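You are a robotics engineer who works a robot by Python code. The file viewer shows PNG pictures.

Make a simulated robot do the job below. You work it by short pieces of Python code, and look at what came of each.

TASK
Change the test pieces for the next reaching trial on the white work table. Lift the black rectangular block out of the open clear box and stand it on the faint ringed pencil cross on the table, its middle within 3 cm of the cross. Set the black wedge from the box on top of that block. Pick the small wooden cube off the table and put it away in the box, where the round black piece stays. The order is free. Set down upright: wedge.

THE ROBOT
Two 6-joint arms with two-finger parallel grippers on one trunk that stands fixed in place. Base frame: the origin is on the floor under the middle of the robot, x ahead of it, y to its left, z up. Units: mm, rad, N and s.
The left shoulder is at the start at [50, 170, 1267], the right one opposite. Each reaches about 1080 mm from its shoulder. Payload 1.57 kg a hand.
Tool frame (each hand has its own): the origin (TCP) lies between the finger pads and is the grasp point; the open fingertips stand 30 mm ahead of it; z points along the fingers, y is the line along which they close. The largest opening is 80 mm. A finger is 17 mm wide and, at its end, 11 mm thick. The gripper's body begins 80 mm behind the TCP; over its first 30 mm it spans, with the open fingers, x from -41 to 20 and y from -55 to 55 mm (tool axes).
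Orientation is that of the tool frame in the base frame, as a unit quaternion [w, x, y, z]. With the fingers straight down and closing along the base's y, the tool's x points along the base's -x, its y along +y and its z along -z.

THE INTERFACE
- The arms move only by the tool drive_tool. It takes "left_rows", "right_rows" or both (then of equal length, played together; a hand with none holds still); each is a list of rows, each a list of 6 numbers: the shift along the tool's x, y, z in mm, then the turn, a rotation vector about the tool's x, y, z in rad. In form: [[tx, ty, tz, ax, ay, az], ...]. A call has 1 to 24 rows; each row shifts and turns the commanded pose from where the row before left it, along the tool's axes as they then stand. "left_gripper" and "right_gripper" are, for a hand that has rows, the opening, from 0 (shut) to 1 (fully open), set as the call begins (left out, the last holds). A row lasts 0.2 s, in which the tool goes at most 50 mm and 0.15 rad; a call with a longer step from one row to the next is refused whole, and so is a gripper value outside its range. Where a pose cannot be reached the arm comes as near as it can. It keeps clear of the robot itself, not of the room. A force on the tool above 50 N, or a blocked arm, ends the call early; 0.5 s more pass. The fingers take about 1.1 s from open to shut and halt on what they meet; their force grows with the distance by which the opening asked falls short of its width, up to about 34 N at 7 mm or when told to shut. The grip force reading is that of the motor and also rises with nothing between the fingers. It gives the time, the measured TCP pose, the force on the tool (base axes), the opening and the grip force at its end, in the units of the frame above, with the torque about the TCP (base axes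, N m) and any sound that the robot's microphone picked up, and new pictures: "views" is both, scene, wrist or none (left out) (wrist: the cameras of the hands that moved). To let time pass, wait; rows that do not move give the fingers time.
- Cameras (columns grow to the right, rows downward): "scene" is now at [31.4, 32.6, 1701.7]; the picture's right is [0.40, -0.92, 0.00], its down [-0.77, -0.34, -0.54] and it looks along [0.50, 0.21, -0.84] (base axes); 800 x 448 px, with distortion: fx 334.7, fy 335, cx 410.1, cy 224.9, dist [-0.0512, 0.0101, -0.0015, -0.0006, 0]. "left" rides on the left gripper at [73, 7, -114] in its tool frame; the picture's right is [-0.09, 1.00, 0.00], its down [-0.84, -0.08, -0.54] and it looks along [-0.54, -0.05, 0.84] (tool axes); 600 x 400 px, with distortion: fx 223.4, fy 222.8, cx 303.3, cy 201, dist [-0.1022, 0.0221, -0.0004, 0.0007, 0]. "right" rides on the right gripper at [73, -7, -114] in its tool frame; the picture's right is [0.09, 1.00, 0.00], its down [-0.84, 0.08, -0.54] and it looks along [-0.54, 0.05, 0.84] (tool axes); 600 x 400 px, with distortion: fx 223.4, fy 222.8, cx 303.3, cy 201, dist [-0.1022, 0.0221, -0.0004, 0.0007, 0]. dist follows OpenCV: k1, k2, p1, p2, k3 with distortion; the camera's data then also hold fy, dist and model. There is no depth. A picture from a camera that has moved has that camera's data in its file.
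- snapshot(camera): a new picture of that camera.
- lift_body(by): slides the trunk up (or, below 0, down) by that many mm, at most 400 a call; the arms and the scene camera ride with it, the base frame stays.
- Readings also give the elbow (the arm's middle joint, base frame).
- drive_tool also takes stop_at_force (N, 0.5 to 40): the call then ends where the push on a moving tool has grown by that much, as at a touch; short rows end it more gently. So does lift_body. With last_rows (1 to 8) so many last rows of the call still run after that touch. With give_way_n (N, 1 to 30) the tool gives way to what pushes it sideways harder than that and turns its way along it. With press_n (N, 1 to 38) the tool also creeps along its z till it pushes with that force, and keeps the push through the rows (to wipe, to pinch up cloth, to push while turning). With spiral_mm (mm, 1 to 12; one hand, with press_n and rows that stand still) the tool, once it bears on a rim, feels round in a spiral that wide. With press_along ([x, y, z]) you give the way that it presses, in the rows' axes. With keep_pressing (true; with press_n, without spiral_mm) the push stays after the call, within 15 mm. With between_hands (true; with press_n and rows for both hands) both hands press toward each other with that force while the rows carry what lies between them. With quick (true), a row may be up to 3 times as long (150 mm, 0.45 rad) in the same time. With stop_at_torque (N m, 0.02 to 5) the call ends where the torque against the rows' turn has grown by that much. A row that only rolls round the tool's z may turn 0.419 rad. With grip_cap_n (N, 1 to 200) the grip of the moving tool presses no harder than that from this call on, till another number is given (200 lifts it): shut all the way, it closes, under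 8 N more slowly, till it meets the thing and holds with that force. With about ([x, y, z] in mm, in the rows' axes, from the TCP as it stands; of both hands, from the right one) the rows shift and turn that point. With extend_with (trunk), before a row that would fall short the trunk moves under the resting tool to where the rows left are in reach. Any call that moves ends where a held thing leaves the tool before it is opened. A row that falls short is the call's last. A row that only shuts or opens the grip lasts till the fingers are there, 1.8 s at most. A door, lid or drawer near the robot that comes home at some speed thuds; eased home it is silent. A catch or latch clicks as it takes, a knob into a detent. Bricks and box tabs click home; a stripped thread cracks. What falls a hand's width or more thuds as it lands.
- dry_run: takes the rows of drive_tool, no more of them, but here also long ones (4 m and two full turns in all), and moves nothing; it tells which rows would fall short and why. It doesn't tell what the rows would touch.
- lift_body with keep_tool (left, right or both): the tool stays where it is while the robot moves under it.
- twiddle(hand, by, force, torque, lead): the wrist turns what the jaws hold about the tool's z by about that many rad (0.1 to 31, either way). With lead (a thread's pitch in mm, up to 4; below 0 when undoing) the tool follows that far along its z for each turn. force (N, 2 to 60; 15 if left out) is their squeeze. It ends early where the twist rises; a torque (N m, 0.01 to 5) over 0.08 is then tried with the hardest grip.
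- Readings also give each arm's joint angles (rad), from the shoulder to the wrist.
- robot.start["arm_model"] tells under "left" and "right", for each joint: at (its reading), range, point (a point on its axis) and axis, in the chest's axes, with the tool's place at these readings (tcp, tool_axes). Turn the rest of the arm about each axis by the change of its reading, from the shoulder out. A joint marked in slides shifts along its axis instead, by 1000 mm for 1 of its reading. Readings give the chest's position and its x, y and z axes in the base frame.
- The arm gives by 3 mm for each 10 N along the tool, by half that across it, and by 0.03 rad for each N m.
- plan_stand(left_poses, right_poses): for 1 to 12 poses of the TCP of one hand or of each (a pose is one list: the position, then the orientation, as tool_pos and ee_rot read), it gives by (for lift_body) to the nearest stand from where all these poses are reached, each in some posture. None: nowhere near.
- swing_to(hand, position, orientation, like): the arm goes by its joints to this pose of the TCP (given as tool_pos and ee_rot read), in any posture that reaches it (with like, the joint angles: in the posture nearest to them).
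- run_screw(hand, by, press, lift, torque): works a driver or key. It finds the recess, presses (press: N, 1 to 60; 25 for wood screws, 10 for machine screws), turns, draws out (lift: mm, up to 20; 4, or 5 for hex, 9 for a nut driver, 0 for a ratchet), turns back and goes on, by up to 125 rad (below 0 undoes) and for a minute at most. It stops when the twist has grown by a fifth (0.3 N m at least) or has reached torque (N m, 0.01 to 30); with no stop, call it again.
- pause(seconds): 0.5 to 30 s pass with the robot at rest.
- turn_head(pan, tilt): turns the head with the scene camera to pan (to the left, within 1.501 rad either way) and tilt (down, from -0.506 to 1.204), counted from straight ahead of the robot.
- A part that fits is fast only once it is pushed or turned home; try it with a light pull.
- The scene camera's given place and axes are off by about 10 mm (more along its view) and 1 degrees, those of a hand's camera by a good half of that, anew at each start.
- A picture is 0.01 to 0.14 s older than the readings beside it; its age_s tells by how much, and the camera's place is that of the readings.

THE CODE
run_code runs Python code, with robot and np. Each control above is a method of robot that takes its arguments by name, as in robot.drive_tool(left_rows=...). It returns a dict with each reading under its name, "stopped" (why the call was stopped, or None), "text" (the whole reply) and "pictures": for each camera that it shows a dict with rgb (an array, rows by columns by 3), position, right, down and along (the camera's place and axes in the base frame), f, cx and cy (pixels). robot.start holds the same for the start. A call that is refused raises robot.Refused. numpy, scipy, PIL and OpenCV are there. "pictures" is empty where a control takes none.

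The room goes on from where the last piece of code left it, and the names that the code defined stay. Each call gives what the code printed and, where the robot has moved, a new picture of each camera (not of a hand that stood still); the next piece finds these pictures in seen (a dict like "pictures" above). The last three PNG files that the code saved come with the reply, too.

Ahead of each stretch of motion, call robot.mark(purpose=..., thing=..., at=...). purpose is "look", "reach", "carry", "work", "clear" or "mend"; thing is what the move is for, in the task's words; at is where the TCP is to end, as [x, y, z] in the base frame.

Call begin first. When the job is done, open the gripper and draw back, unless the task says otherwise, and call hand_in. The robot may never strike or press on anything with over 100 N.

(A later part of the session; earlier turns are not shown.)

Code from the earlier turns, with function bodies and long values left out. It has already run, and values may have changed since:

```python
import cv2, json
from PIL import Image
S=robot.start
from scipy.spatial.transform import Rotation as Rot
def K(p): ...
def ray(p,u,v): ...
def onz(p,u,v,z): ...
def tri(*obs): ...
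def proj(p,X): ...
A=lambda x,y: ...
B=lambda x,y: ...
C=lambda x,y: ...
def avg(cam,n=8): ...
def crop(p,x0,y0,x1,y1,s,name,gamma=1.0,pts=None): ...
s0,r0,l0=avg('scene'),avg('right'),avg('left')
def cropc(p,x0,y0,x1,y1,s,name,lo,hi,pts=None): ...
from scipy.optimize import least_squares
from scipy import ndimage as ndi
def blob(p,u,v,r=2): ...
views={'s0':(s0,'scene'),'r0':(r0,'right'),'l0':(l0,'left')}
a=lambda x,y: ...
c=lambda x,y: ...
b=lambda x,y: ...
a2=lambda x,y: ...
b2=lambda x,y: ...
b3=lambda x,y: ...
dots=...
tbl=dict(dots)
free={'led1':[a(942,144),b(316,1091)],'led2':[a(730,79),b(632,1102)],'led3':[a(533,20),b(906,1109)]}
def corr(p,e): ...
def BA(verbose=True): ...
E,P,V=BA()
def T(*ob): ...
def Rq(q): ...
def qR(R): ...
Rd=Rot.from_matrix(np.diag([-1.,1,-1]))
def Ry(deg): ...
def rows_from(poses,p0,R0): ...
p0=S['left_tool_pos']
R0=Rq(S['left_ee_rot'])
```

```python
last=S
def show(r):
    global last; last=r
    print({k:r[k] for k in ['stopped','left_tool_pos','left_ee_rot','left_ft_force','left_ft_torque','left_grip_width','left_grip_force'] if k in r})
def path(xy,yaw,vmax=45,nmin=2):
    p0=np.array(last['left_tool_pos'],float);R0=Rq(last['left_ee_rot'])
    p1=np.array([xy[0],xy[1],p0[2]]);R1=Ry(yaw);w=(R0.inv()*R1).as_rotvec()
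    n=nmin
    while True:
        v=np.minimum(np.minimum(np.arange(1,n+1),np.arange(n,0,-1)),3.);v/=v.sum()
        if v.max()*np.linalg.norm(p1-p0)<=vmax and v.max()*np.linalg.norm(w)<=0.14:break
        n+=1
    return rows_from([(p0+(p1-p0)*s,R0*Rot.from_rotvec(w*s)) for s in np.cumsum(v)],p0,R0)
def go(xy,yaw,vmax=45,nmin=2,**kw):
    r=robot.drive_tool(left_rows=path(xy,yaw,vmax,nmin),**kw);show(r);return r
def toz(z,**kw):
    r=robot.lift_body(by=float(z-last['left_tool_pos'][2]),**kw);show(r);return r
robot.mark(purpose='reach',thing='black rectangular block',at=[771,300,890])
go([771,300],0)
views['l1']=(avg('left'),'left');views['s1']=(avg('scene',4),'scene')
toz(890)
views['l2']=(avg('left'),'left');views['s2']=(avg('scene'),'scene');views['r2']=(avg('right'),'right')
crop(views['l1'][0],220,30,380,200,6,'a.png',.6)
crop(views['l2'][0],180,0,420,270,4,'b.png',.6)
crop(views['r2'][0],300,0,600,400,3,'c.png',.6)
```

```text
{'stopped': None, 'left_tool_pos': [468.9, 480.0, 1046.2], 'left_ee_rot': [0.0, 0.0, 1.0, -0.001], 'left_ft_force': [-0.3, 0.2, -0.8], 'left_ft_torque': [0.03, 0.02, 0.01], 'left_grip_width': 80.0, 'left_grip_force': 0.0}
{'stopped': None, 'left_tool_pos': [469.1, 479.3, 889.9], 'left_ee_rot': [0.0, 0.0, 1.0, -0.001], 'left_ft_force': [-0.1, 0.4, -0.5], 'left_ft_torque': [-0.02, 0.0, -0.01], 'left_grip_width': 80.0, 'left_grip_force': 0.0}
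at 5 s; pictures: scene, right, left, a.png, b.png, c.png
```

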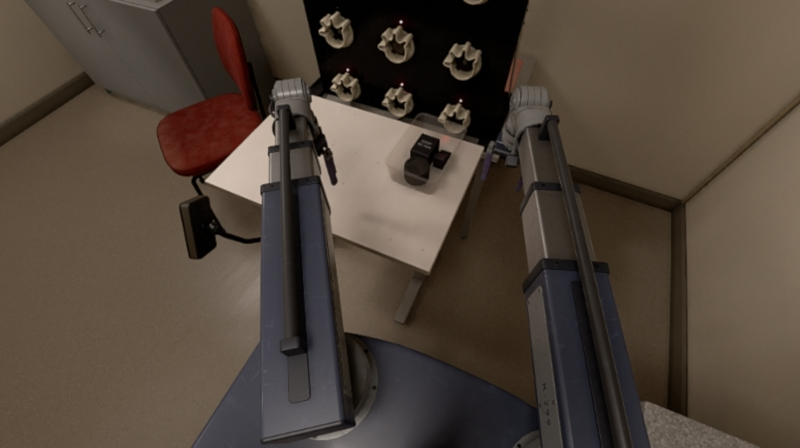

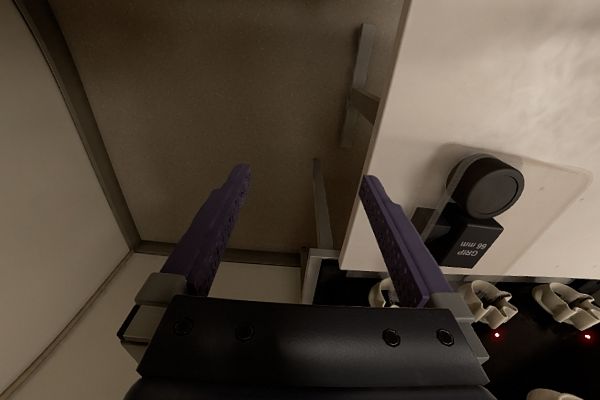

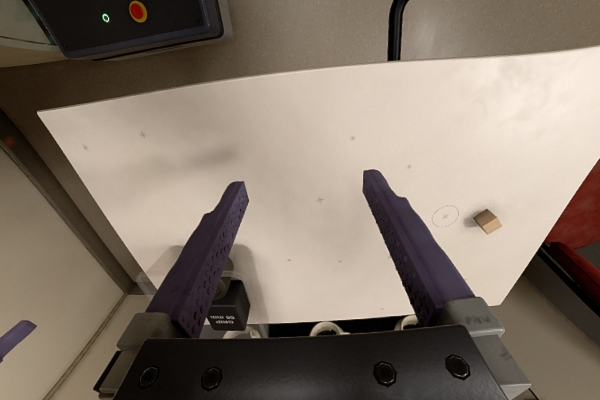

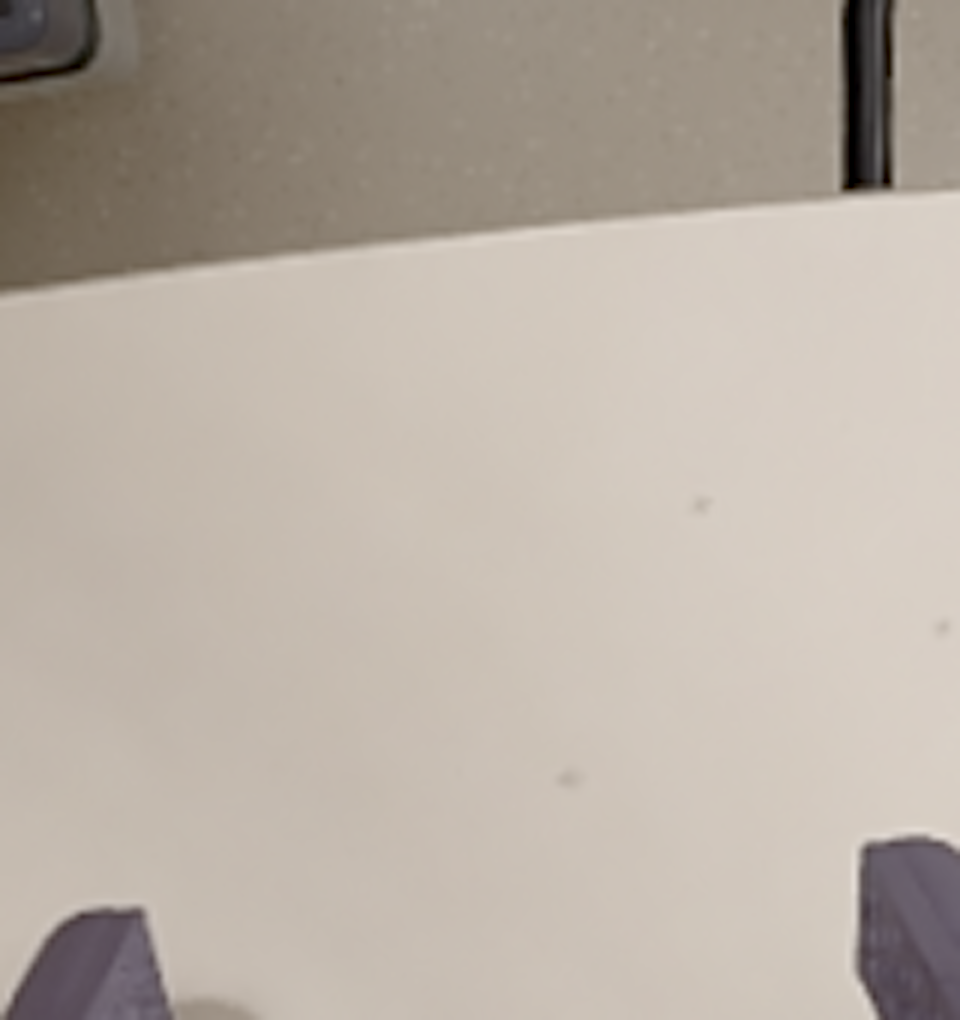

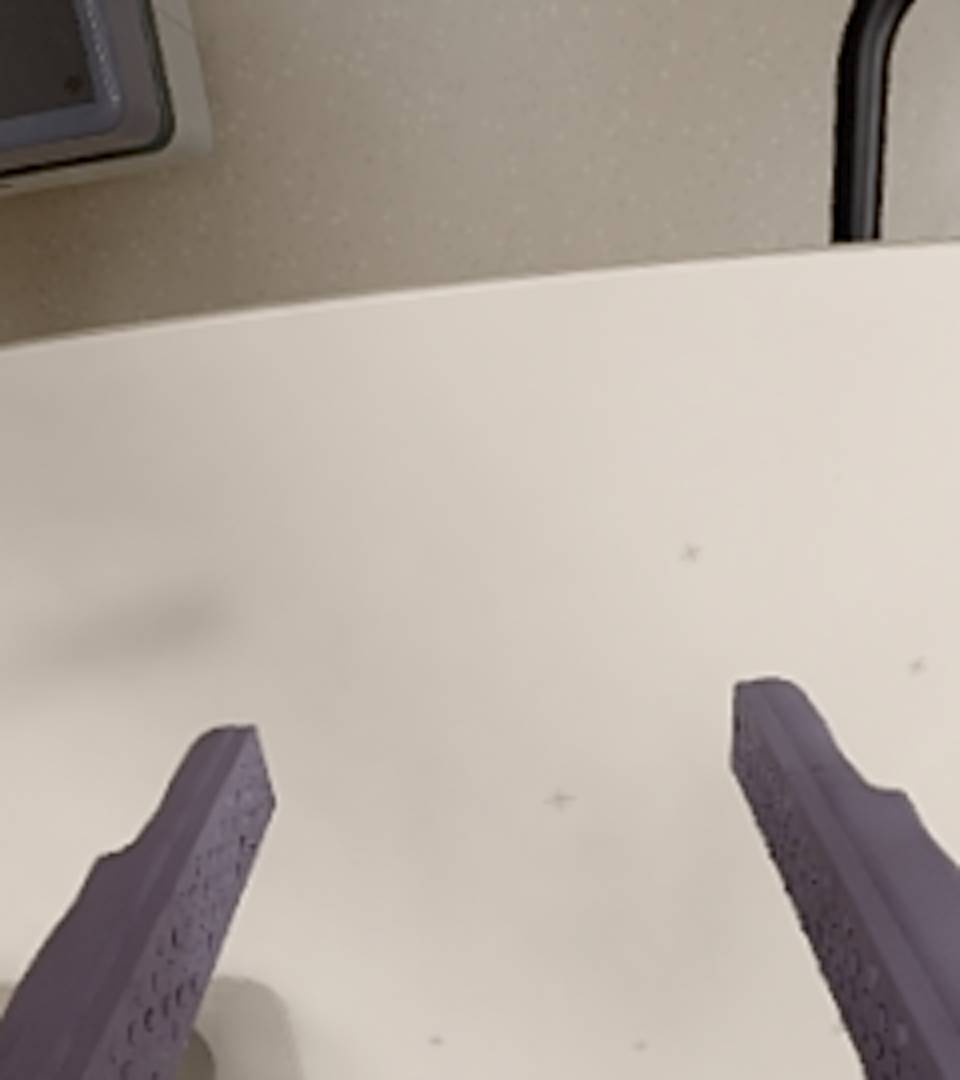

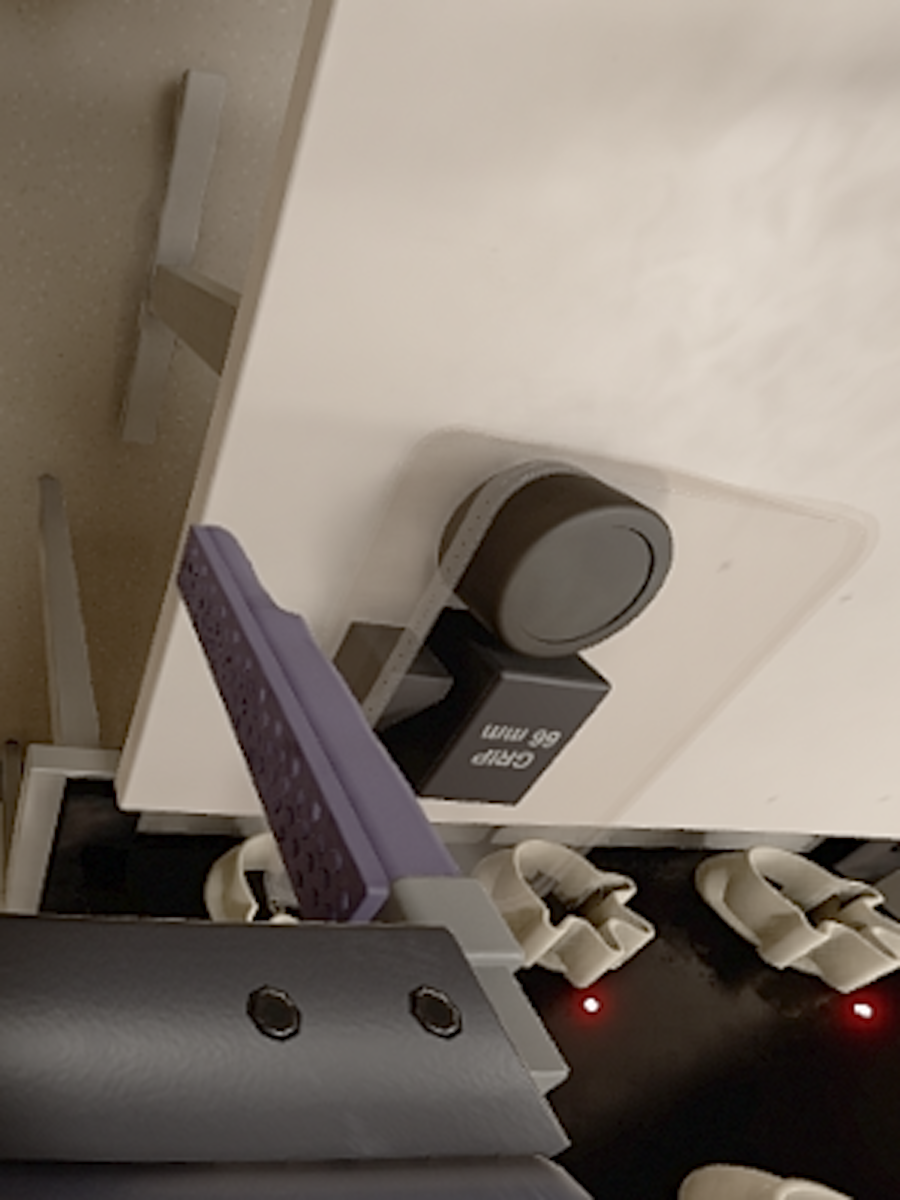

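```python
print(last['text'])
rows=path([771,300],0);print(np.round(rows,2))
print(robot.dry_run(left_rows=rows)['text'])
sv=last;last=S;rr=path([771,300],0);last=sv;print(len(rr),np.round(np.cumsum(rr,0)[:,:3],1))
def adddots(names,thr=1.0):
    for n in names:
        p,cn=views[n];q=corr(p,E[cn]);H,W=p['rgb'].shape[:2];g=p['rgb'].mean(2)
        for k in dots:
            if (P[k]-q['position'])@q['along']/np.linalg.norm(P[k]-q['position'])<0.5: continue
            u,v=proj(q,P[k])[0]
            if not(8<u<W-8 and 8<v<H-8):continue
            w=g[int(v)-5:int(v)+6,int(u)-5:int(u)+6]
            if w.min()<90 or w.std()>8:continue
            u2,v2,s=blob(p,u,v,3)
            if s>thr and not any(o[0]==n for o in dots[k]): dots[k].append((n,u2,v2));tbl[k]=dots[k];print(n,k,round(u2-u,1),round(v2-v,1),round(s,1))
adddots(['l1','s1','l2','s2','r2'])
E,P,V=BA()
```

```text
clock: 5.3
left_tool_pos: [469.1, 479.3, 889.9]
left_ee_rot: [0.0, 0.0, 1.0, -0.001]
left_ft_force: [-0.1, 0.4, -0.5]
left_ft_torque: [-0.02, 0.0, -0.01]
left_grip_width: 80.0
left_grip_force: 0.0
left_joint angles: [0.635, 0.0, 0.066, 0.054, 0.0, -1.571, -0.635]
left_elbow: [387.6, 418.3, 1110.8]
right_tool_pos: [642.8, 40.7, 890.3]
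right_ee_rot: [0.0, 0.0, 1.0, -0.001]
right_ft_force: [0.0, -0.5, -0.5]
right_ft_torque: [0.01, 0.01, 0.01]
right_grip_width: 79.8
right_grip_force: 0.1
right_joint angles: [-0.34, 0.0, 0.113, 0.115, 0.0, -1.571, 0.34]
right_elbow: [548.0, 6.7, 1110.5]
trunk travel left (down, up): [-616.0, 354.0]
chest position: [0.8, 0.4, 1111.4]
chest axes: [[1.0, 0.0, -0.0003], [0.0, 1.0, -0.0007], [0.0003, 0.0007, 1.0]]
head pan, tilt: [0.41, 1.0]
[[-12.58  -7.47   0.01  -0.     0.     0.  ]
 [-25.16 -14.94   0.03  -0.     0.     0.  ]
 [-37.74 -22.41   0.04  -0.     0.     0.  ]
 [-37.74 -22.41   0.03  -0.     0.     0.  ]
 [-37.74 -22.41   0.03  -0.     0.     0.  ]
 [-37.74 -22.41   0.02  -0.     0.     0.  ]
 [-37.74 -22.41   0.02  -0.     0.     0.  ]
 [-37.74 -22.41   0.01  -0.     0.     0.  ]
 [-25.16 -14.94   0.    -0.     0.     0.  ]
 [-12.58  -7.47   0.    -0.     0.     0.  ]]
every row is in reach
17 [[ -12.6   -7.5    0. ]
 [ -37.8  -22.4    0. ]
 [ -75.6  -44.9    0.1]
 [-113.3  -67.3    0.1]
 [-151.1  -89.8    0.2]
 [-188.9 -112.2    0.2]
 [-226.7 -134.7    0.2]
 [-264.5 -157.1    0.3]
 [-302.2 -179.6    0.3]
 [-340.  -202.     0.3]
 [-377.8 -224.5    0.3]
 [-415.6 -246.9    0.3]
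 [-453.4 -269.4    0.3]
 [-491.1 -291.8    0.3]
 [-528.9 -314.3    0.4]
 [-554.1 -329.2    0.4]
 [-566.7 -336.7    0.4]]
l1 ring -0.9 -0.1 14.9
l1 d4 -1.1 -0.2 13.7
l1 d5 -0.7 -0.0 11.6
l1 d6 -0.6 -0.2 12.2
l1 d7 -0.9 -0.6 14.1
l1 d8 -1.1 -0.2 14.5
l1 d10 -0.4 0.2 6.9
s1 d4 0.0 0.1 6.4
s1 d5 -0.2 -0.2 4.9
s1 d6 -0.1 -0.0 4.4
s1 d10 -0.1 0.1 1.9
s1 d11 0.1 0.0 2.7
l2 ring 0.7 -0.7 17.6
l2 d4 1.1 -1.1 16.6
l2 d5 0.6 -0.5 16.0
l2 d6 0.4 -0.7 11.7
l2 d7 0.7 -1.4 18.7
l2 d8 0.5 -1.2 19.3
l2 d10 0.7 -0.3 9.4
s2 d5 0.3 0.2 5.4
s2 d6 0.3 0.2 4.6
s2 d10 0.2 0.3 2.3
s2 d11 0.5 0.1 2.5
r2 d5 -1.9 -0.2 12.2
r2 d6 -2.3 -0.4 10.4
r2 d10 -2.1 -0.4 8.3
scene [-5.1331  2.4047 10.302   0.0019  0.0075 -0.003 ]
right [ 0.1007  0.063  -8.5957 -0.0117 -0.0024  0.0004]
left [-1.0907  1.3628  3.7993  0.0117  0.005   0.0112]
ring [625.1 693.  725.8] [('s0', 0.3), ('l0', 0.2), ('l1', 0.3), ('l2', 0.8)]
d1 [620.6 615.7 725.8] [('s0', 0.2), ('l0', 0.0), ('r0', 0.1)]
d2 [706.6 612.4 725.8] [('s0', 0.1), ('l0', 0.1), ('r0', 0.1)]
d3 [711.3 693.3 725.8] [('s0', 0.1), ('l0', 0.2), ('r0', 0.1)]
d4 [572.5 494.2 725.8] [('s0', 0.0), ('l0', 0.1), ('r0', 0.1), ('l1', 0.8), ('s1', 0.1), ('l2', 0.3)]
d5 [693.6 432.2 725.8] [('s0', 0.2), ('l0', 0.4), ('r0', 0.1), ('l1', 0.3), ('s1', 0.3), ('l2', 0.2), ('s2', 0.2), ('r2', 0.0)]
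d6 [706.6 522.8 725.8] [('s0', 0.1), ('l0', 0.1), ('r0', 0.2), ('l1', 0.2), ('s1', 0.2), ('l2', 0.0), ('s2', 0.1), ('r2', 0.2)]
d7 [531.5 619.8 725.8] [('s0', 0.1), ('l0', 0.4), ('l1', 0.4), ('l2', 0.3)]
d8 [485.5 541.3 725.8] [('s0', 0.2), ('l0', 0.3), ('r0', 0.1), ('l1', 0.6), ('l2', 0.1)]
d9 [797.3 779.5 725.8] [('s0', 0.0), ('l0', 0.1), ('r0', 0.1)]
d10 [873.5 616.  725.8] [('s0', 0.2), ('l0', 0.8), ('r0', 0.2), ('l1', 0.0), ('s1', 0.1), ('l2', 0.5), ('s2', 0.2), ('r2', 0.3)]
d11 [866.8 703.7 725.8] [('s0', 0.0), ('l0', 0.1), ('r0', 0.3), ('s1', 0.0), ('s2', 0.2)]
nl [405.7 906.6 725.8] [('s0', 0.4), ('l0', 0.2)]
fl [910.4 903.7 725.8] [('s0', 0.3), ('l0', 0.1), ('r0', 0.4)]
nr [400.8 139.3 725.8] [('s0', 1.1), ('l0', 2.5)]
fr [905.9 135.2 725.8] [('s0', 0.1), ('r0', 0.1)]
led1 [996.4 260.  811.7] [('s0', 0.3), ('r0', 0.2)]
led2 [999.  482.4 810.7] [('s0', 0.1), ('r0', 0.1)]
led3 [1001.3  704.9  809.9] [('s0', 0.0), ('r0', 0.0)]
sd z [5.20450549 4.07374498 2.91241256]
at 5 s; pictures: scene
```

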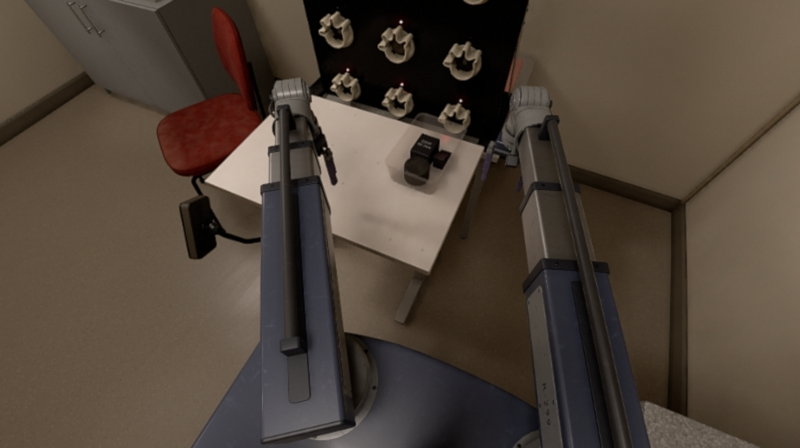

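```python
robot.mark(purpose='reach',thing='black rectangular block',at=[773,301,890])
r=go([773,301],0);print(r['text'])
views['l3']=(avg('left'),'left');views['s3']=(avg('scene'),'scene');views['r3']=(avg('right'),'right')
for n,(p,c_) in views.items():print(n,p['position'],p['along'],p['right'])
crop(views['l3'][0],190,10,420,270,4,'a.png',.6)
crop(views['l3'][0],230,120,350,220,10,'b.png',.45)
```

```text
{'stopped': None, 'left_tool_pos': [773.8, 302.0, 889.7], 'left_ee_rot': [-0.001, 0.0, 1.0, 0.0], 'left_ft_force': [-1.1, 0.1, 0.5], 'left_ft_torque': [0.03, -0.04, 0.04], 'left_grip_width': 80.0, 'left_grip_force': 0.1}
clock: 7.7
left_tool_pos: [773.8, 302.0, 889.7]
left_ee_rot: [-0.001, 0.0, 1.0, 0.0]
left_ft_force: [-1.1, 0.1, 0.5]
left_ft_torque: [0.03, -0.04, 0.04]
left_grip_width: 80.0
left_grip_force: 0.1
left_joint angles: [0.18, 0.0, 0.173, 0.162, 0.0, -1.573, -0.18]
left_elbow: [675.4, 284.4, 1110.6]
right_tool_pos: [643.6, 39.8, 890.0]
right_ee_rot: [0.0, 0.0, 1.0, -0.001]
right_ft_force: [0.3, 0.7, -0.5]
right_ft_torque: [0.03, -0.01, 0.0]
right_grip_width: 79.8
right_grip_force: 0.1
right_joint angles: [-0.339, 0.0, 0.113, 0.115, -0.002, -1.571, 0.34]
right_elbow: [548.0, 6.7, 1110.5]
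left joints allow a turn about the tool's z of: [2.793, -3.142]
trunk travel left (down, up): [-616.0, 354.0]
chest position: [0.3, -0.2, 1110.0]
chest axes: [[1.0, 0.0, -0.0008], [0.0, 1.0, -0.0004], [0.0008, 0.0004, 1.0]]
head pan, tilt: [0.41, 1.0]
s0 [  31.4   32.6 1701.7] [ 0.4956  0.2141 -0.8418] [ 0.3979 -0.9174  0.0008]
r0 [ 569.    33.3 1161.8] [ 0.5409  0.0492 -0.8396] [-0.0921  0.9958 -0.001 ]
l0 [ 133.9  644.2 1162.1] [ 0.5403 -0.0519 -0.8399] [ 0.0931  0.9956 -0.0016]
l1 [ 396.1  484.9 1161.6] [ 0.5409 -0.0514 -0.8395] [ 0.0916  0.9958 -0.002 ]
s1 [  32.    32.2 1701.7] [ 0.4952  0.2144 -0.8419] [ 0.398  -0.9174  0.0005]
l2 [ 395.8  486.8 1006. ] [ 0.5396 -0.0511 -0.8403] [ 0.0922  0.9957 -0.0013]
s2 [  31.9   32.1 1545.5] [ 0.4952  0.2144 -0.8419] [ 0.3981 -0.9174  0.0005]
r2 [ 569.6   34.1 1004.7] [ 0.5392  0.047  -0.8408] [-0.0898  0.996  -0.0018]
l3 [ 701.4  308.5 1006.3] [ 0.5382 -0.0514 -0.8413] [ 0.0924  0.9957 -0.0017]
s3 [  32.7   31.6 1545.5] [ 0.4948  0.2147 -0.8421] [ 0.3981 -0.9173  0.0001]
r3 [ 570.3   33.  1003.9] [ 0.539   0.0492 -0.8409] [-0.0918  0.9958 -0.0006]
at 8 s; pictures: scene, left, a.png, b.png
```

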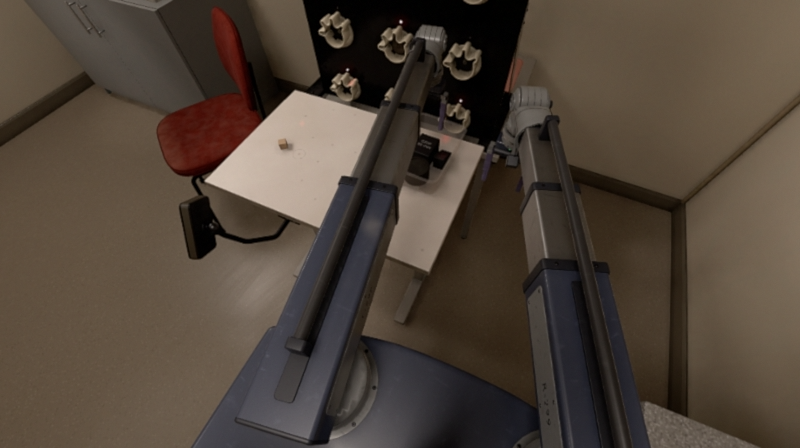

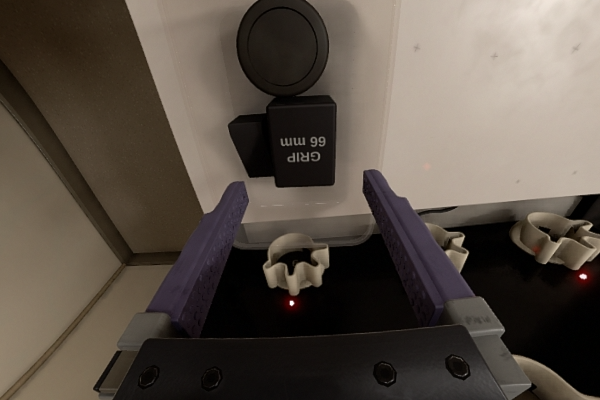

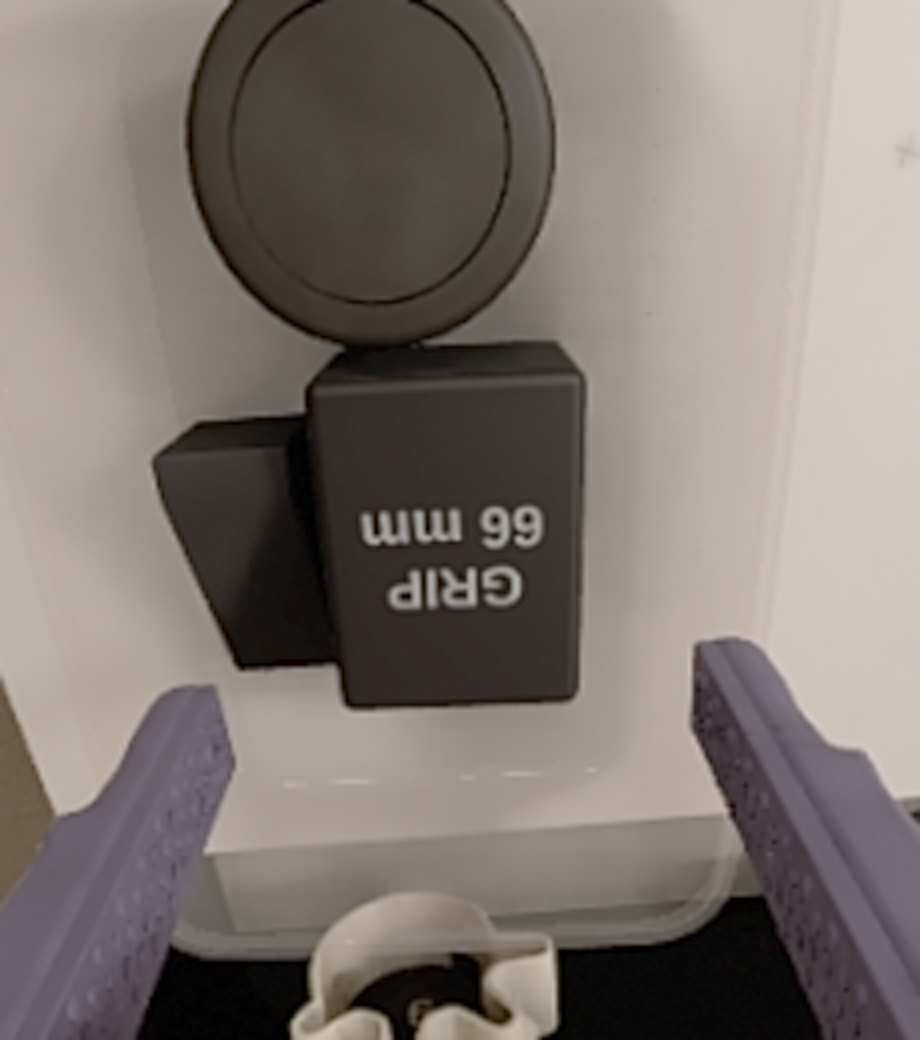

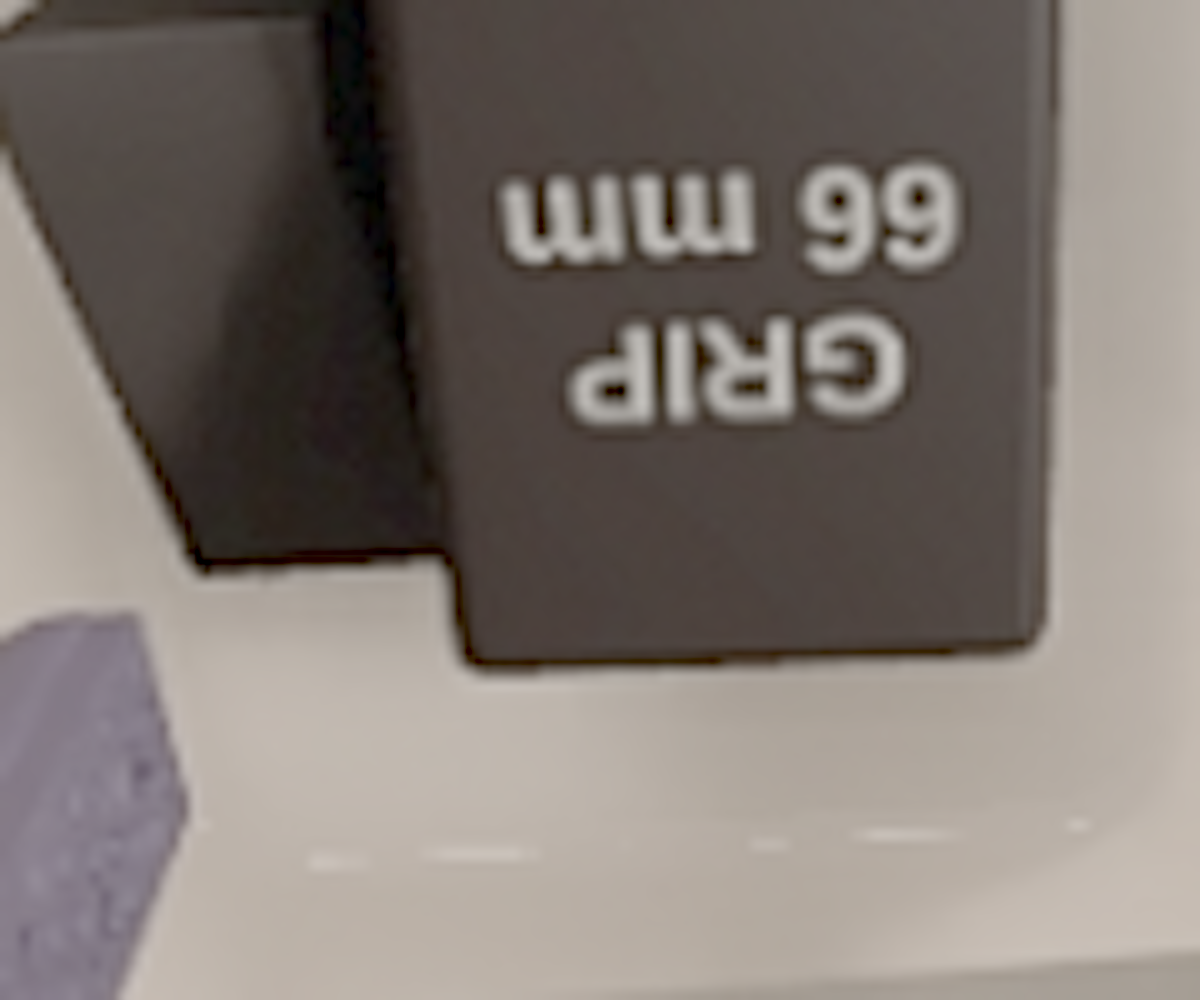

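```python
f3=lambda x,y:('l3',190+x/4-.5,10+y/4-.5)
g2=lambda x,y:('r2',300+x/3-.5,0+y/3-.5)
Rt=Rq(S['left_ee_rot']).inv()
toolcam=dict(l0);toolcam['position']=np.array([73,6.8,-114.5])
for k in['right','down','along']:toolcam[k]=Rt.apply(l0[k])
tips=np.array([[8.5,-40,30],[-8.5,-40,30],[8.5,40,30],[-8.5,40,30]])
tipuv=np.array([f3(214,686)[1:],f3(235,765)[1:],f3(695,645)[1:],f3(693,722)[1:]])
print(proj(toolcam,tips),proj(corr(toolcam,E['left']),tips),tipuv)
def BA(verbose=True):
    tk,fk,vk=list(tbl),list(free),list(views)
    x0=np.r_[np.zeros(18),728,np.concatenate([onz(views[tbl[k][0][0]][0],*tbl[k][0][1:],735)[:2] for k in tk]),np.concatenate([tri(*[(views[n][0],u,v) for n,u,v in free[k]])[0] for k in fk]),np.zeros(6*len(vk))]
    def un(x):
        E={'scene':x[:6],'right':x[6:12],'left':x[12:18]}
        P={k:np.r_[x[19+2*i:21+2*i],x[18]] for i,k in enumerate(tk)};o=19+2*len(tk)
        P.update({k:x[o+3*i:o+3*i+3] for i,k in enumerate(fk)});N=x[-6*len(vk):].reshape(-1,6)
        return E,P,{n:corr(views[n][0],E[views[n][1]]+N[i]) for i,n in enumerate(vk)},N
    def res(x):
        E,P,V,N=un(x);r=[];al={**tbl,**free}
        for n in vk:
            ob=[(P[k],u,v,0.25 if k in dots else 0.7) for k in al for m,u,v in al[k] if m==n]
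            if ob:r+=list(((proj(V[n],[o[0] for o in ob])-np.array([o[1:3] for o in ob]))/np.array([[o[3]] for o in ob])).ravel())
        r+=list(E['scene']/[6,6,10,.01,.01,.01])+list(E['right']/[3.5,3.5,5,.006,.006,.006])+list(E['left']/[3.5,3.5,5,.006,.006,.006])
        r+=list((N/[1,1,1,.001,.001,.001]).ravel())+list((proj(corr(toolcam,E['left']),tips)-tipuv).ravel()/1.0)
        return np.array(r)
    s=least_squares(res,x0,loss='soft_l1',f_scale=2,x_scale='jac',max_nfev=30);E,P,V,N=un(s.x)
    for k in E:print(k,E[k].round(4))
    for k,ob in {**tbl,**free}.items():
        if verbose or k in free or k=='ring':print(k,P[k].round(1),[(n,round(float(np.linalg.norm(proj(V[n],P[k])[0]-[u,v])),1)) for n,u,v in ob])
    print('sd z',np.sqrt(np.diag(np.linalg.inv(s.jac.T@s.jac)))[18:21])
    return E,P,V
adddots(['l3','s3','r3'])
free['led1']+=[('l3',291.5,302.5)];free['led2']+=[('l3',582.5,276),g2(590,1005)];free['led3']+=[g2(862,1010)]
free['bfl']=[a2(450,292),b2(705,795),f3(578,699),g2(516,803)]
free['bfr']=[a2(614,355),b2(425,748),f3(344,709),g2(421,797)]
free['bnr']=[a2(515,535),b2(595,367),f3(308,386),g2(503,671)]
free['bnl']=[a2(337,468),b2(908,420),f3(585,374),g2(611,686)]
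E,P,V=BA(False)
crop(views['r3'][0],395,170,520,280,9,'a.png',.45)
crop(views['s2'][0],385,105,470,195,11,'b.png',.5)
```

```text
[[246.54423307 172.00764788]
 [251.59964571 192.29060509]
 [359.18289302 162.30616974]
 [358.3263744  183.60252341]] [[245.29703817 172.58964273]
 [250.63894351 193.41397173]
 [360.40480264 161.42344113]
 [359.6791427  183.29920599]] [[243.   181.  ]
 [248.25 200.75]
 [363.25 170.75]
 [362.75 190.  ]]
l3 d5 0.4 1.5 16.2
l3 d6 2.3 1.0 15.5
l3 d10 2.1 1.6 12.9
l3 d11 3.6 1.4 12.8
s3 ring 0.2 0.1 4.2
s3 d1 -0.0 -0.1 5.9
s3 d2 0.2 -0.0 5.8
s3 d3 0.1 0.0 5.0
s3 d6 -0.7 -0.4 1.1
s3 d7 0.0 0.1 5.2
s3 d8 0.0 0.2 5.6
s3 d9 -0.1 0.0 6.1
s3 d10 -0.0 0.1 2.5
s3 d11 0.2 -0.1 2.3
r3 d5 0.5 -0.2 12.1
r3 d10 0.5 -0.1 8.3
scene [-0.2233  3.7937 16.3567 -0.0007  0.0047 -0.0069]
right [-2.7319 -0.7376  0.6196 -0.0066  0.0041 -0.004 ]
left [ 0.2225 -5.3256  9.393   0.0078 -0.0029  0.0048]
ring [622.4 689.9 719.2] [('s0', 0.2), ('l0', 0.1), ('l1', 0.1), ('l2', 0.1), ('s3', 0.1)]
led1 [998.1 261.3 802. ] [('s0', 0.2), ('r0', 0.2), ('l3', 0.2)]
led2 [1031.7  530.4  769.6] [('s0', 7.4), ('r0', 3.1), ('l3', 128.7), ('r2', 7.2)]
led3 [999.1 704.9 801.3] [('s0', 0.1), ('r0', 0.2), ('r2', 0.1)]
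bfl [819.7 330.5 777.5] [('s0', 0.5), ('r0', 0.4), ('l3', 0.1), ('r2', 0.4)]
bfr [813.5 267.  781.7] [('s0', 0.3), ('r0', 0.5), ('l3', 0.7), ('r2', 0.7)]
bnr [731.2 271.3 778.8] [('s0', 0.6), ('r0', 0.4), ('l3', 0.1), ('r2', 0.5)]
bnl [735.2 334.6 778. ] [('s0', 0.6), ('r0', 0.2), ('l3', 0.3), ('r2', 0.2)]
sd z [1.54740895 1.2490453  1.11015334]
at 8 s; pictures: a.png, b.png
```

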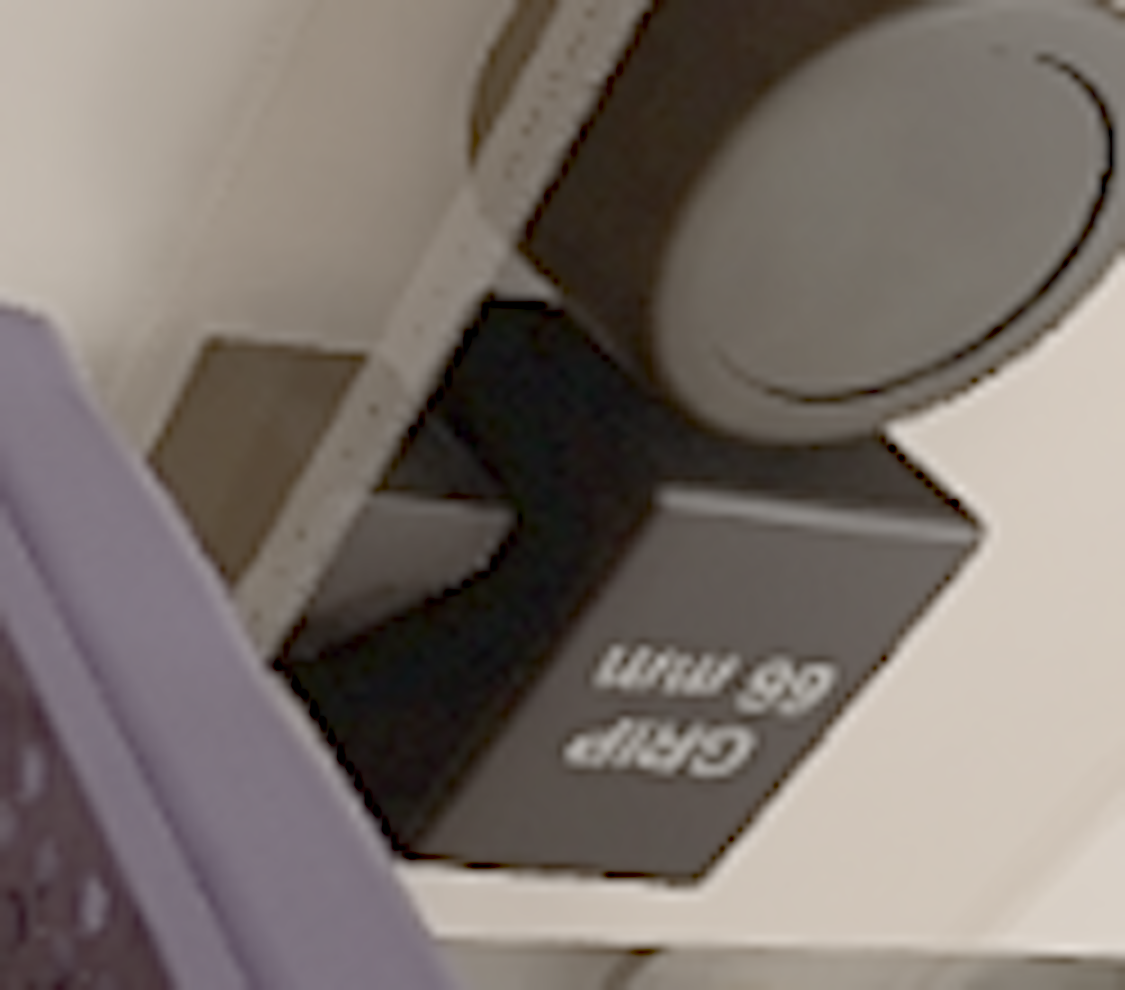

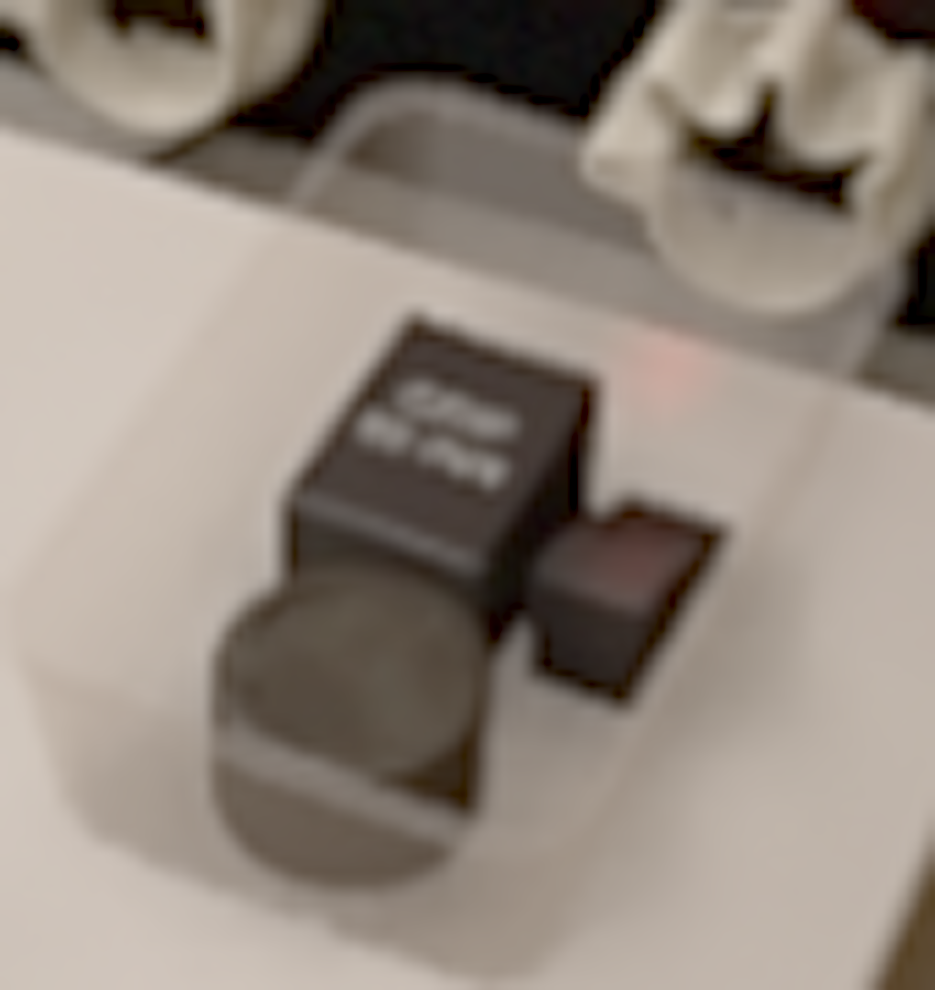

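```python
free['led2']=[o for o in free['led2'] if o[0]!='l3'];free['led3']+=[('l3',582.5,276)]
for (u,v),t in zip(tipuv,tips):
    o,d=ray(toolcam,u,v);print('tip on y=+-40',(o+d*(t[1]-o[1])/d[1]).round(1))
tips_nom=tips.copy();tipuv_obs=tipuv.copy()
h3=lambda x,y:('r3',395+x/9-.5,170+y/9-.5)
k2=lambda x,y:('s2',385+x/11-.5,105+y/11-.5)
import inspect
TW=1e3
def BA(verbose=True):
    tk,fk,vk=list(tbl),list(free),list(views)
    x0=np.r_[np.zeros(18),728,np.concatenate([onz(views[tbl[k][0][0]][0],*tbl[k][0][1:],735)[:2] for k in tk]),np.concatenate([tri(*[(views[n][0],u,v) for n,u,v in free[k]])[0] for k in fk]),np.zeros(6*len(vk))]
    def un(x):
        E={'scene':x[:6],'right':x[6:12],'left':x[12:18]}
        P={k:np.r_[x[19+2*i:21+2*i],x[18]] for i,k in enumerate(tk)};o=19+2*len(tk)
        P.update({k:x[o+3*i:o+3*i+3] for i,k in enumerate(fk)});N=x[-6*len(vk):].reshape(-1,6)
        return E,P,{n:corr(views[n][0],E[views[n][1]]+N[i]) for i,n in enumerate(vk)},N
    def res(x):
        E,P,V,N=un(x);r=[];al={**tbl,**free}
        for n in vk:
            ob=[(P[k],u,v,0.2 if k in dots else 0.7) for k in al for m,u,v in al[k] if m==n]
            if ob:r+=list(((proj(V[n],[o[0] for o in ob])-np.array([o[1:3] for o in ob]))/np.array([[o[3]] for o in ob])).ravel())
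        r+=list(E['scene']/[6,6,10,.01,.01,.01])+list(E['right']/[3.5,3.5,5,.006,.006,.006])+list(E['left']/[3.5,3.5,5,.006,.006,.006])
        r+=list((N/[1,1,1,.001,.001,.001]).ravel())+list((proj(corr(toolcam,E['left']),tips)-tipuv).ravel()/TW)
        return np.array(r)
    s=least_squares(res,x0,loss='soft_l1',f_scale=2,x_scale='jac',max_nfev=60);E,P,V,N=un(s.x)
    for k in E:print(k,E[k].round(4))
    for k,ob in {**tbl,**free}.items():
        if verbose or k in free or k=='ring':print(k,P[k].round(1),[(n,round(float(np.linalg.norm(proj(V[n],P[k])[0]-[u,v])),1)) for n,u,v in ob])
    print('cost',s.cost,'sd',np.sqrt(np.diag(np.linalg.inv(s.jac.T@s.jac)))[12:21].round(3))
    return E,P,V
dots['d6'][:]=[o for o in dots['d6'] if o[0]!='s3']
free['bfl']+=[k2(412,316),h3(700,884)];free['bfr']+=[k2(602,380),h3(405,856)];free['bnr']+=[k2(487,572),h3(655,485)];free['bnl']+=[k2(283,500),h3(985,530)]
free['wtr']=[f3(152,460),k2(635,612),b2(318,388),a2(645,575)]
free['wtl']=[f3(288,447),k2(530,580),h3(520,507),b2(495,405)]
free['wbr']=[f3(198,421),k2(627,706),h3(208,338),b2(243,288)]
free['wfr']=[f3(239,670),k2(730,527),a2(735,483)]
free['bbl']=[f3(557,341),k2(292,585)]
del free['bbl']
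E,P,V=BA(False)
tc=corr(toolcam,E['left'])
for (u,v),t in zip(tipuv,tips):
    o,d=ray(tc,u,v);print('tip on y=+-40',(o+d*(t[1]-o[1])/d[1]).round(1))
```

```text
tip on y=+-40 [  7.6 -40.   17.9]
tip on y=+-40 [ -8.3 -40.   17.9]
tip on y=+-40 [ 7.9 40.  17.5]
tip on y=+-40 [-5.9 40.  16.1]
scene [-1.851   0.3243 10.4853 -0.0004  0.0052 -0.0064]
right [-1.9744  1.9649 -5.9353 -0.0076  0.0037 -0.0028]
left [ 1.0234 -1.7977  2.9606  0.0077 -0.0029  0.0052]
ring [622.  690.7 726.6] [('s0', 0.2), ('l0', 0.1), ('l1', 0.1), ('l2', 0.1), ('s3', 0.1)]
led1 [998.5 262.2 808.4] [('s0', 0.2), ('r0', 0.1), ('l3', 0.2)]
led2 [998.2 483.  809.1] [('s0', 0.1), ('r0', 0.2), ('r2', 0.2)]
led3 [998.7 705.6 808.9] [('s0', 0.1), ('r0', 0.1), ('r2', 0.3), ('l3', 0.2)]
bfl [819.1 331.3 784.9] [('s0', 0.6), ('r0', 0.5), ('l3', 0.3), ('r2', 0.3), ('s2', 0.6), ('r3', 0.2)]
bfr [813.4 267.9 787.6] [('s0', 0.3), ('r0', 0.4), ('l3', 0.8), ('r2', 0.8), ('s2', 0.1), ('r3', 0.8)]
bnr [730.8 272.1 785.3] [('s0', 0.7), ('r0', 0.3), ('l3', 0.2), ('r2', 0.6), ('s2', 0.6), ('r3', 0.2)]
bnl [734.8 335.4 785. ] [('s0', 0.7), ('r0', 0.1), ('l3', 0.5), ('r2', 0.1), ('s2', 0.5), ('r3', 0.3)]
wtr [745.  228.3 774.8] [('l3', 0.3), ('s2', 0.7), ('r0', 0.2), ('s0', 0.7)]
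wtl [746.  262.9 773.4] [('l3', 0.4), ('s2', 0.4), ('r3', 0.4), ('r0', 0.1)]
wbr [745.  228.5 730.7] [('l3', 0.7), ('s2', 1.0), ('r3', 0.5), ('r0', 0.3)]
wfr [823.2 225.1 736.4] [('l3', 0.1), ('s2', 0.2), ('s0', 0.4)]
cost 36.20879191529055 sd [2.516 2.548 3.881 0.002 0.002 0.002 3.653 3.19  2.766]
tip on y=+-40 [  7.6 -40.   24.1]
tip on y=+-40 [ -8.4 -40.   24. ]
tip on y=+-40 [10.  40.  18.3]
tip on y=+-40 [-3.6 40.  17.3]
at 8 s; pictures: none, as the robot has not moved
```

```python
def onplane(ob,p0,nrm):
    o,d=ray(V[ob[0]],*ob[1:]);nrm=np.array(nrm,float);return (o+d*((np.array(p0)-o)@nrm)/(d@nrm)).round(1)
nw=[0.042,1,0]
for ob in [h3(520,507),h3(490,572),h3(300,660),b2(495,405),b2(478,462),b2(330,605),b2(285,645),k2(632,497),a2(650,443)]:print(ob[0],onplane(ob,P['wtl'],nw))
for ob in [f3(152,460),f3(158,495),f3(239,670),k2(635,612),k2(655,585),k2(730,527)]:print(ob[0],onplane(ob,P['wtr'],nw))
def ortho(n,z,name,x0=600,x1=900,y0=170,y1=420,s=4,g=.6,lo=0,hi=255):
    xs=x1-(np.arange((x1-x0)*s)+.5)/s;ys=y1-(np.arange((y1-y0)*s)+.5)/s
    X,Y=np.meshgrid(xs,ys,indexing='ij');p=V[n]
    Cc=(np.stack([X,Y,np.full_like(X,z)],-1)-p['position'])@np.array([p['right'],p['down'],p['along']]).T
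    x,y=Cc[...,0]/Cc[...,2],Cc[...,1]/Cc[...,2];r2=x*x+y*y;k1,k2_,p1,p2,_=p['dist'];f=1+k1*r2+k2_*r2*r2
    u=p['f']*(x*f+2*p1*x*y+p2*(r2+2*x*x))+p['cx'];v=p['fy']*(y*f+p1*(r2+2*y*y)+2*p2*x*y)+p['cy']
    im=cv2.remap(np.asarray(p['rgb'],np.float32),u.astype(np.float32),v.astype(np.float32),cv2.INTER_CUBIC)
    im=(255*np.clip((im-lo)/(hi-lo),0,1)**g).astype(np.uint8).copy()
    for xx in range(int(np.ceil(x0/20))*20,x1,20):
        cv2.putText(im,str(xx),(0,(x1-xx)*s+4),0,.45,(0,255,255),1)
        for yy in range(int(np.ceil(y0/20))*20,y1,20):cv2.circle(im,((y1-yy)*s,(x1-xx)*s),2,(0,255,0),-1)
    for yy in range(int(np.ceil(y0/20))*20,y1,20):cv2.putText(im,str(yy),((y1-yy)*s-14,12),0,.45,(0,255,255),1)
    Image.fromarray(im).save(name)
ortho('l3',786,'a.png');ortho('l3',812,'b.png',g=1,lo=60,hi=200);ortho('r3',812,'c.png',g=1,lo=30,hi=200)
```

```text
r3 [745.3 262.9 773.6]
r3 [757.4 262.4 775.6]
r3 [801.7 260.5 749.7]
r0 [745.6 262.9 773.8]
r0 [756.3 262.5 776.1]
r0 [806.  260.4 746.6]
r0 [822.8 259.7 735.8]
s2 [831.1 259.3 728.6]
s0 [835.1 259.1 725.7]
l3 [745.  228.3 775.6]
l3 [753.7 227.9 776.7]
l3 [823.4 225.  736.2]
s2 [738.8 228.6 780.1]
s2 [754.1 227.9 776.7]
s2 [821.  225.1 739.2]
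at 8 s; pictures: a.png, b.png, c.png
```

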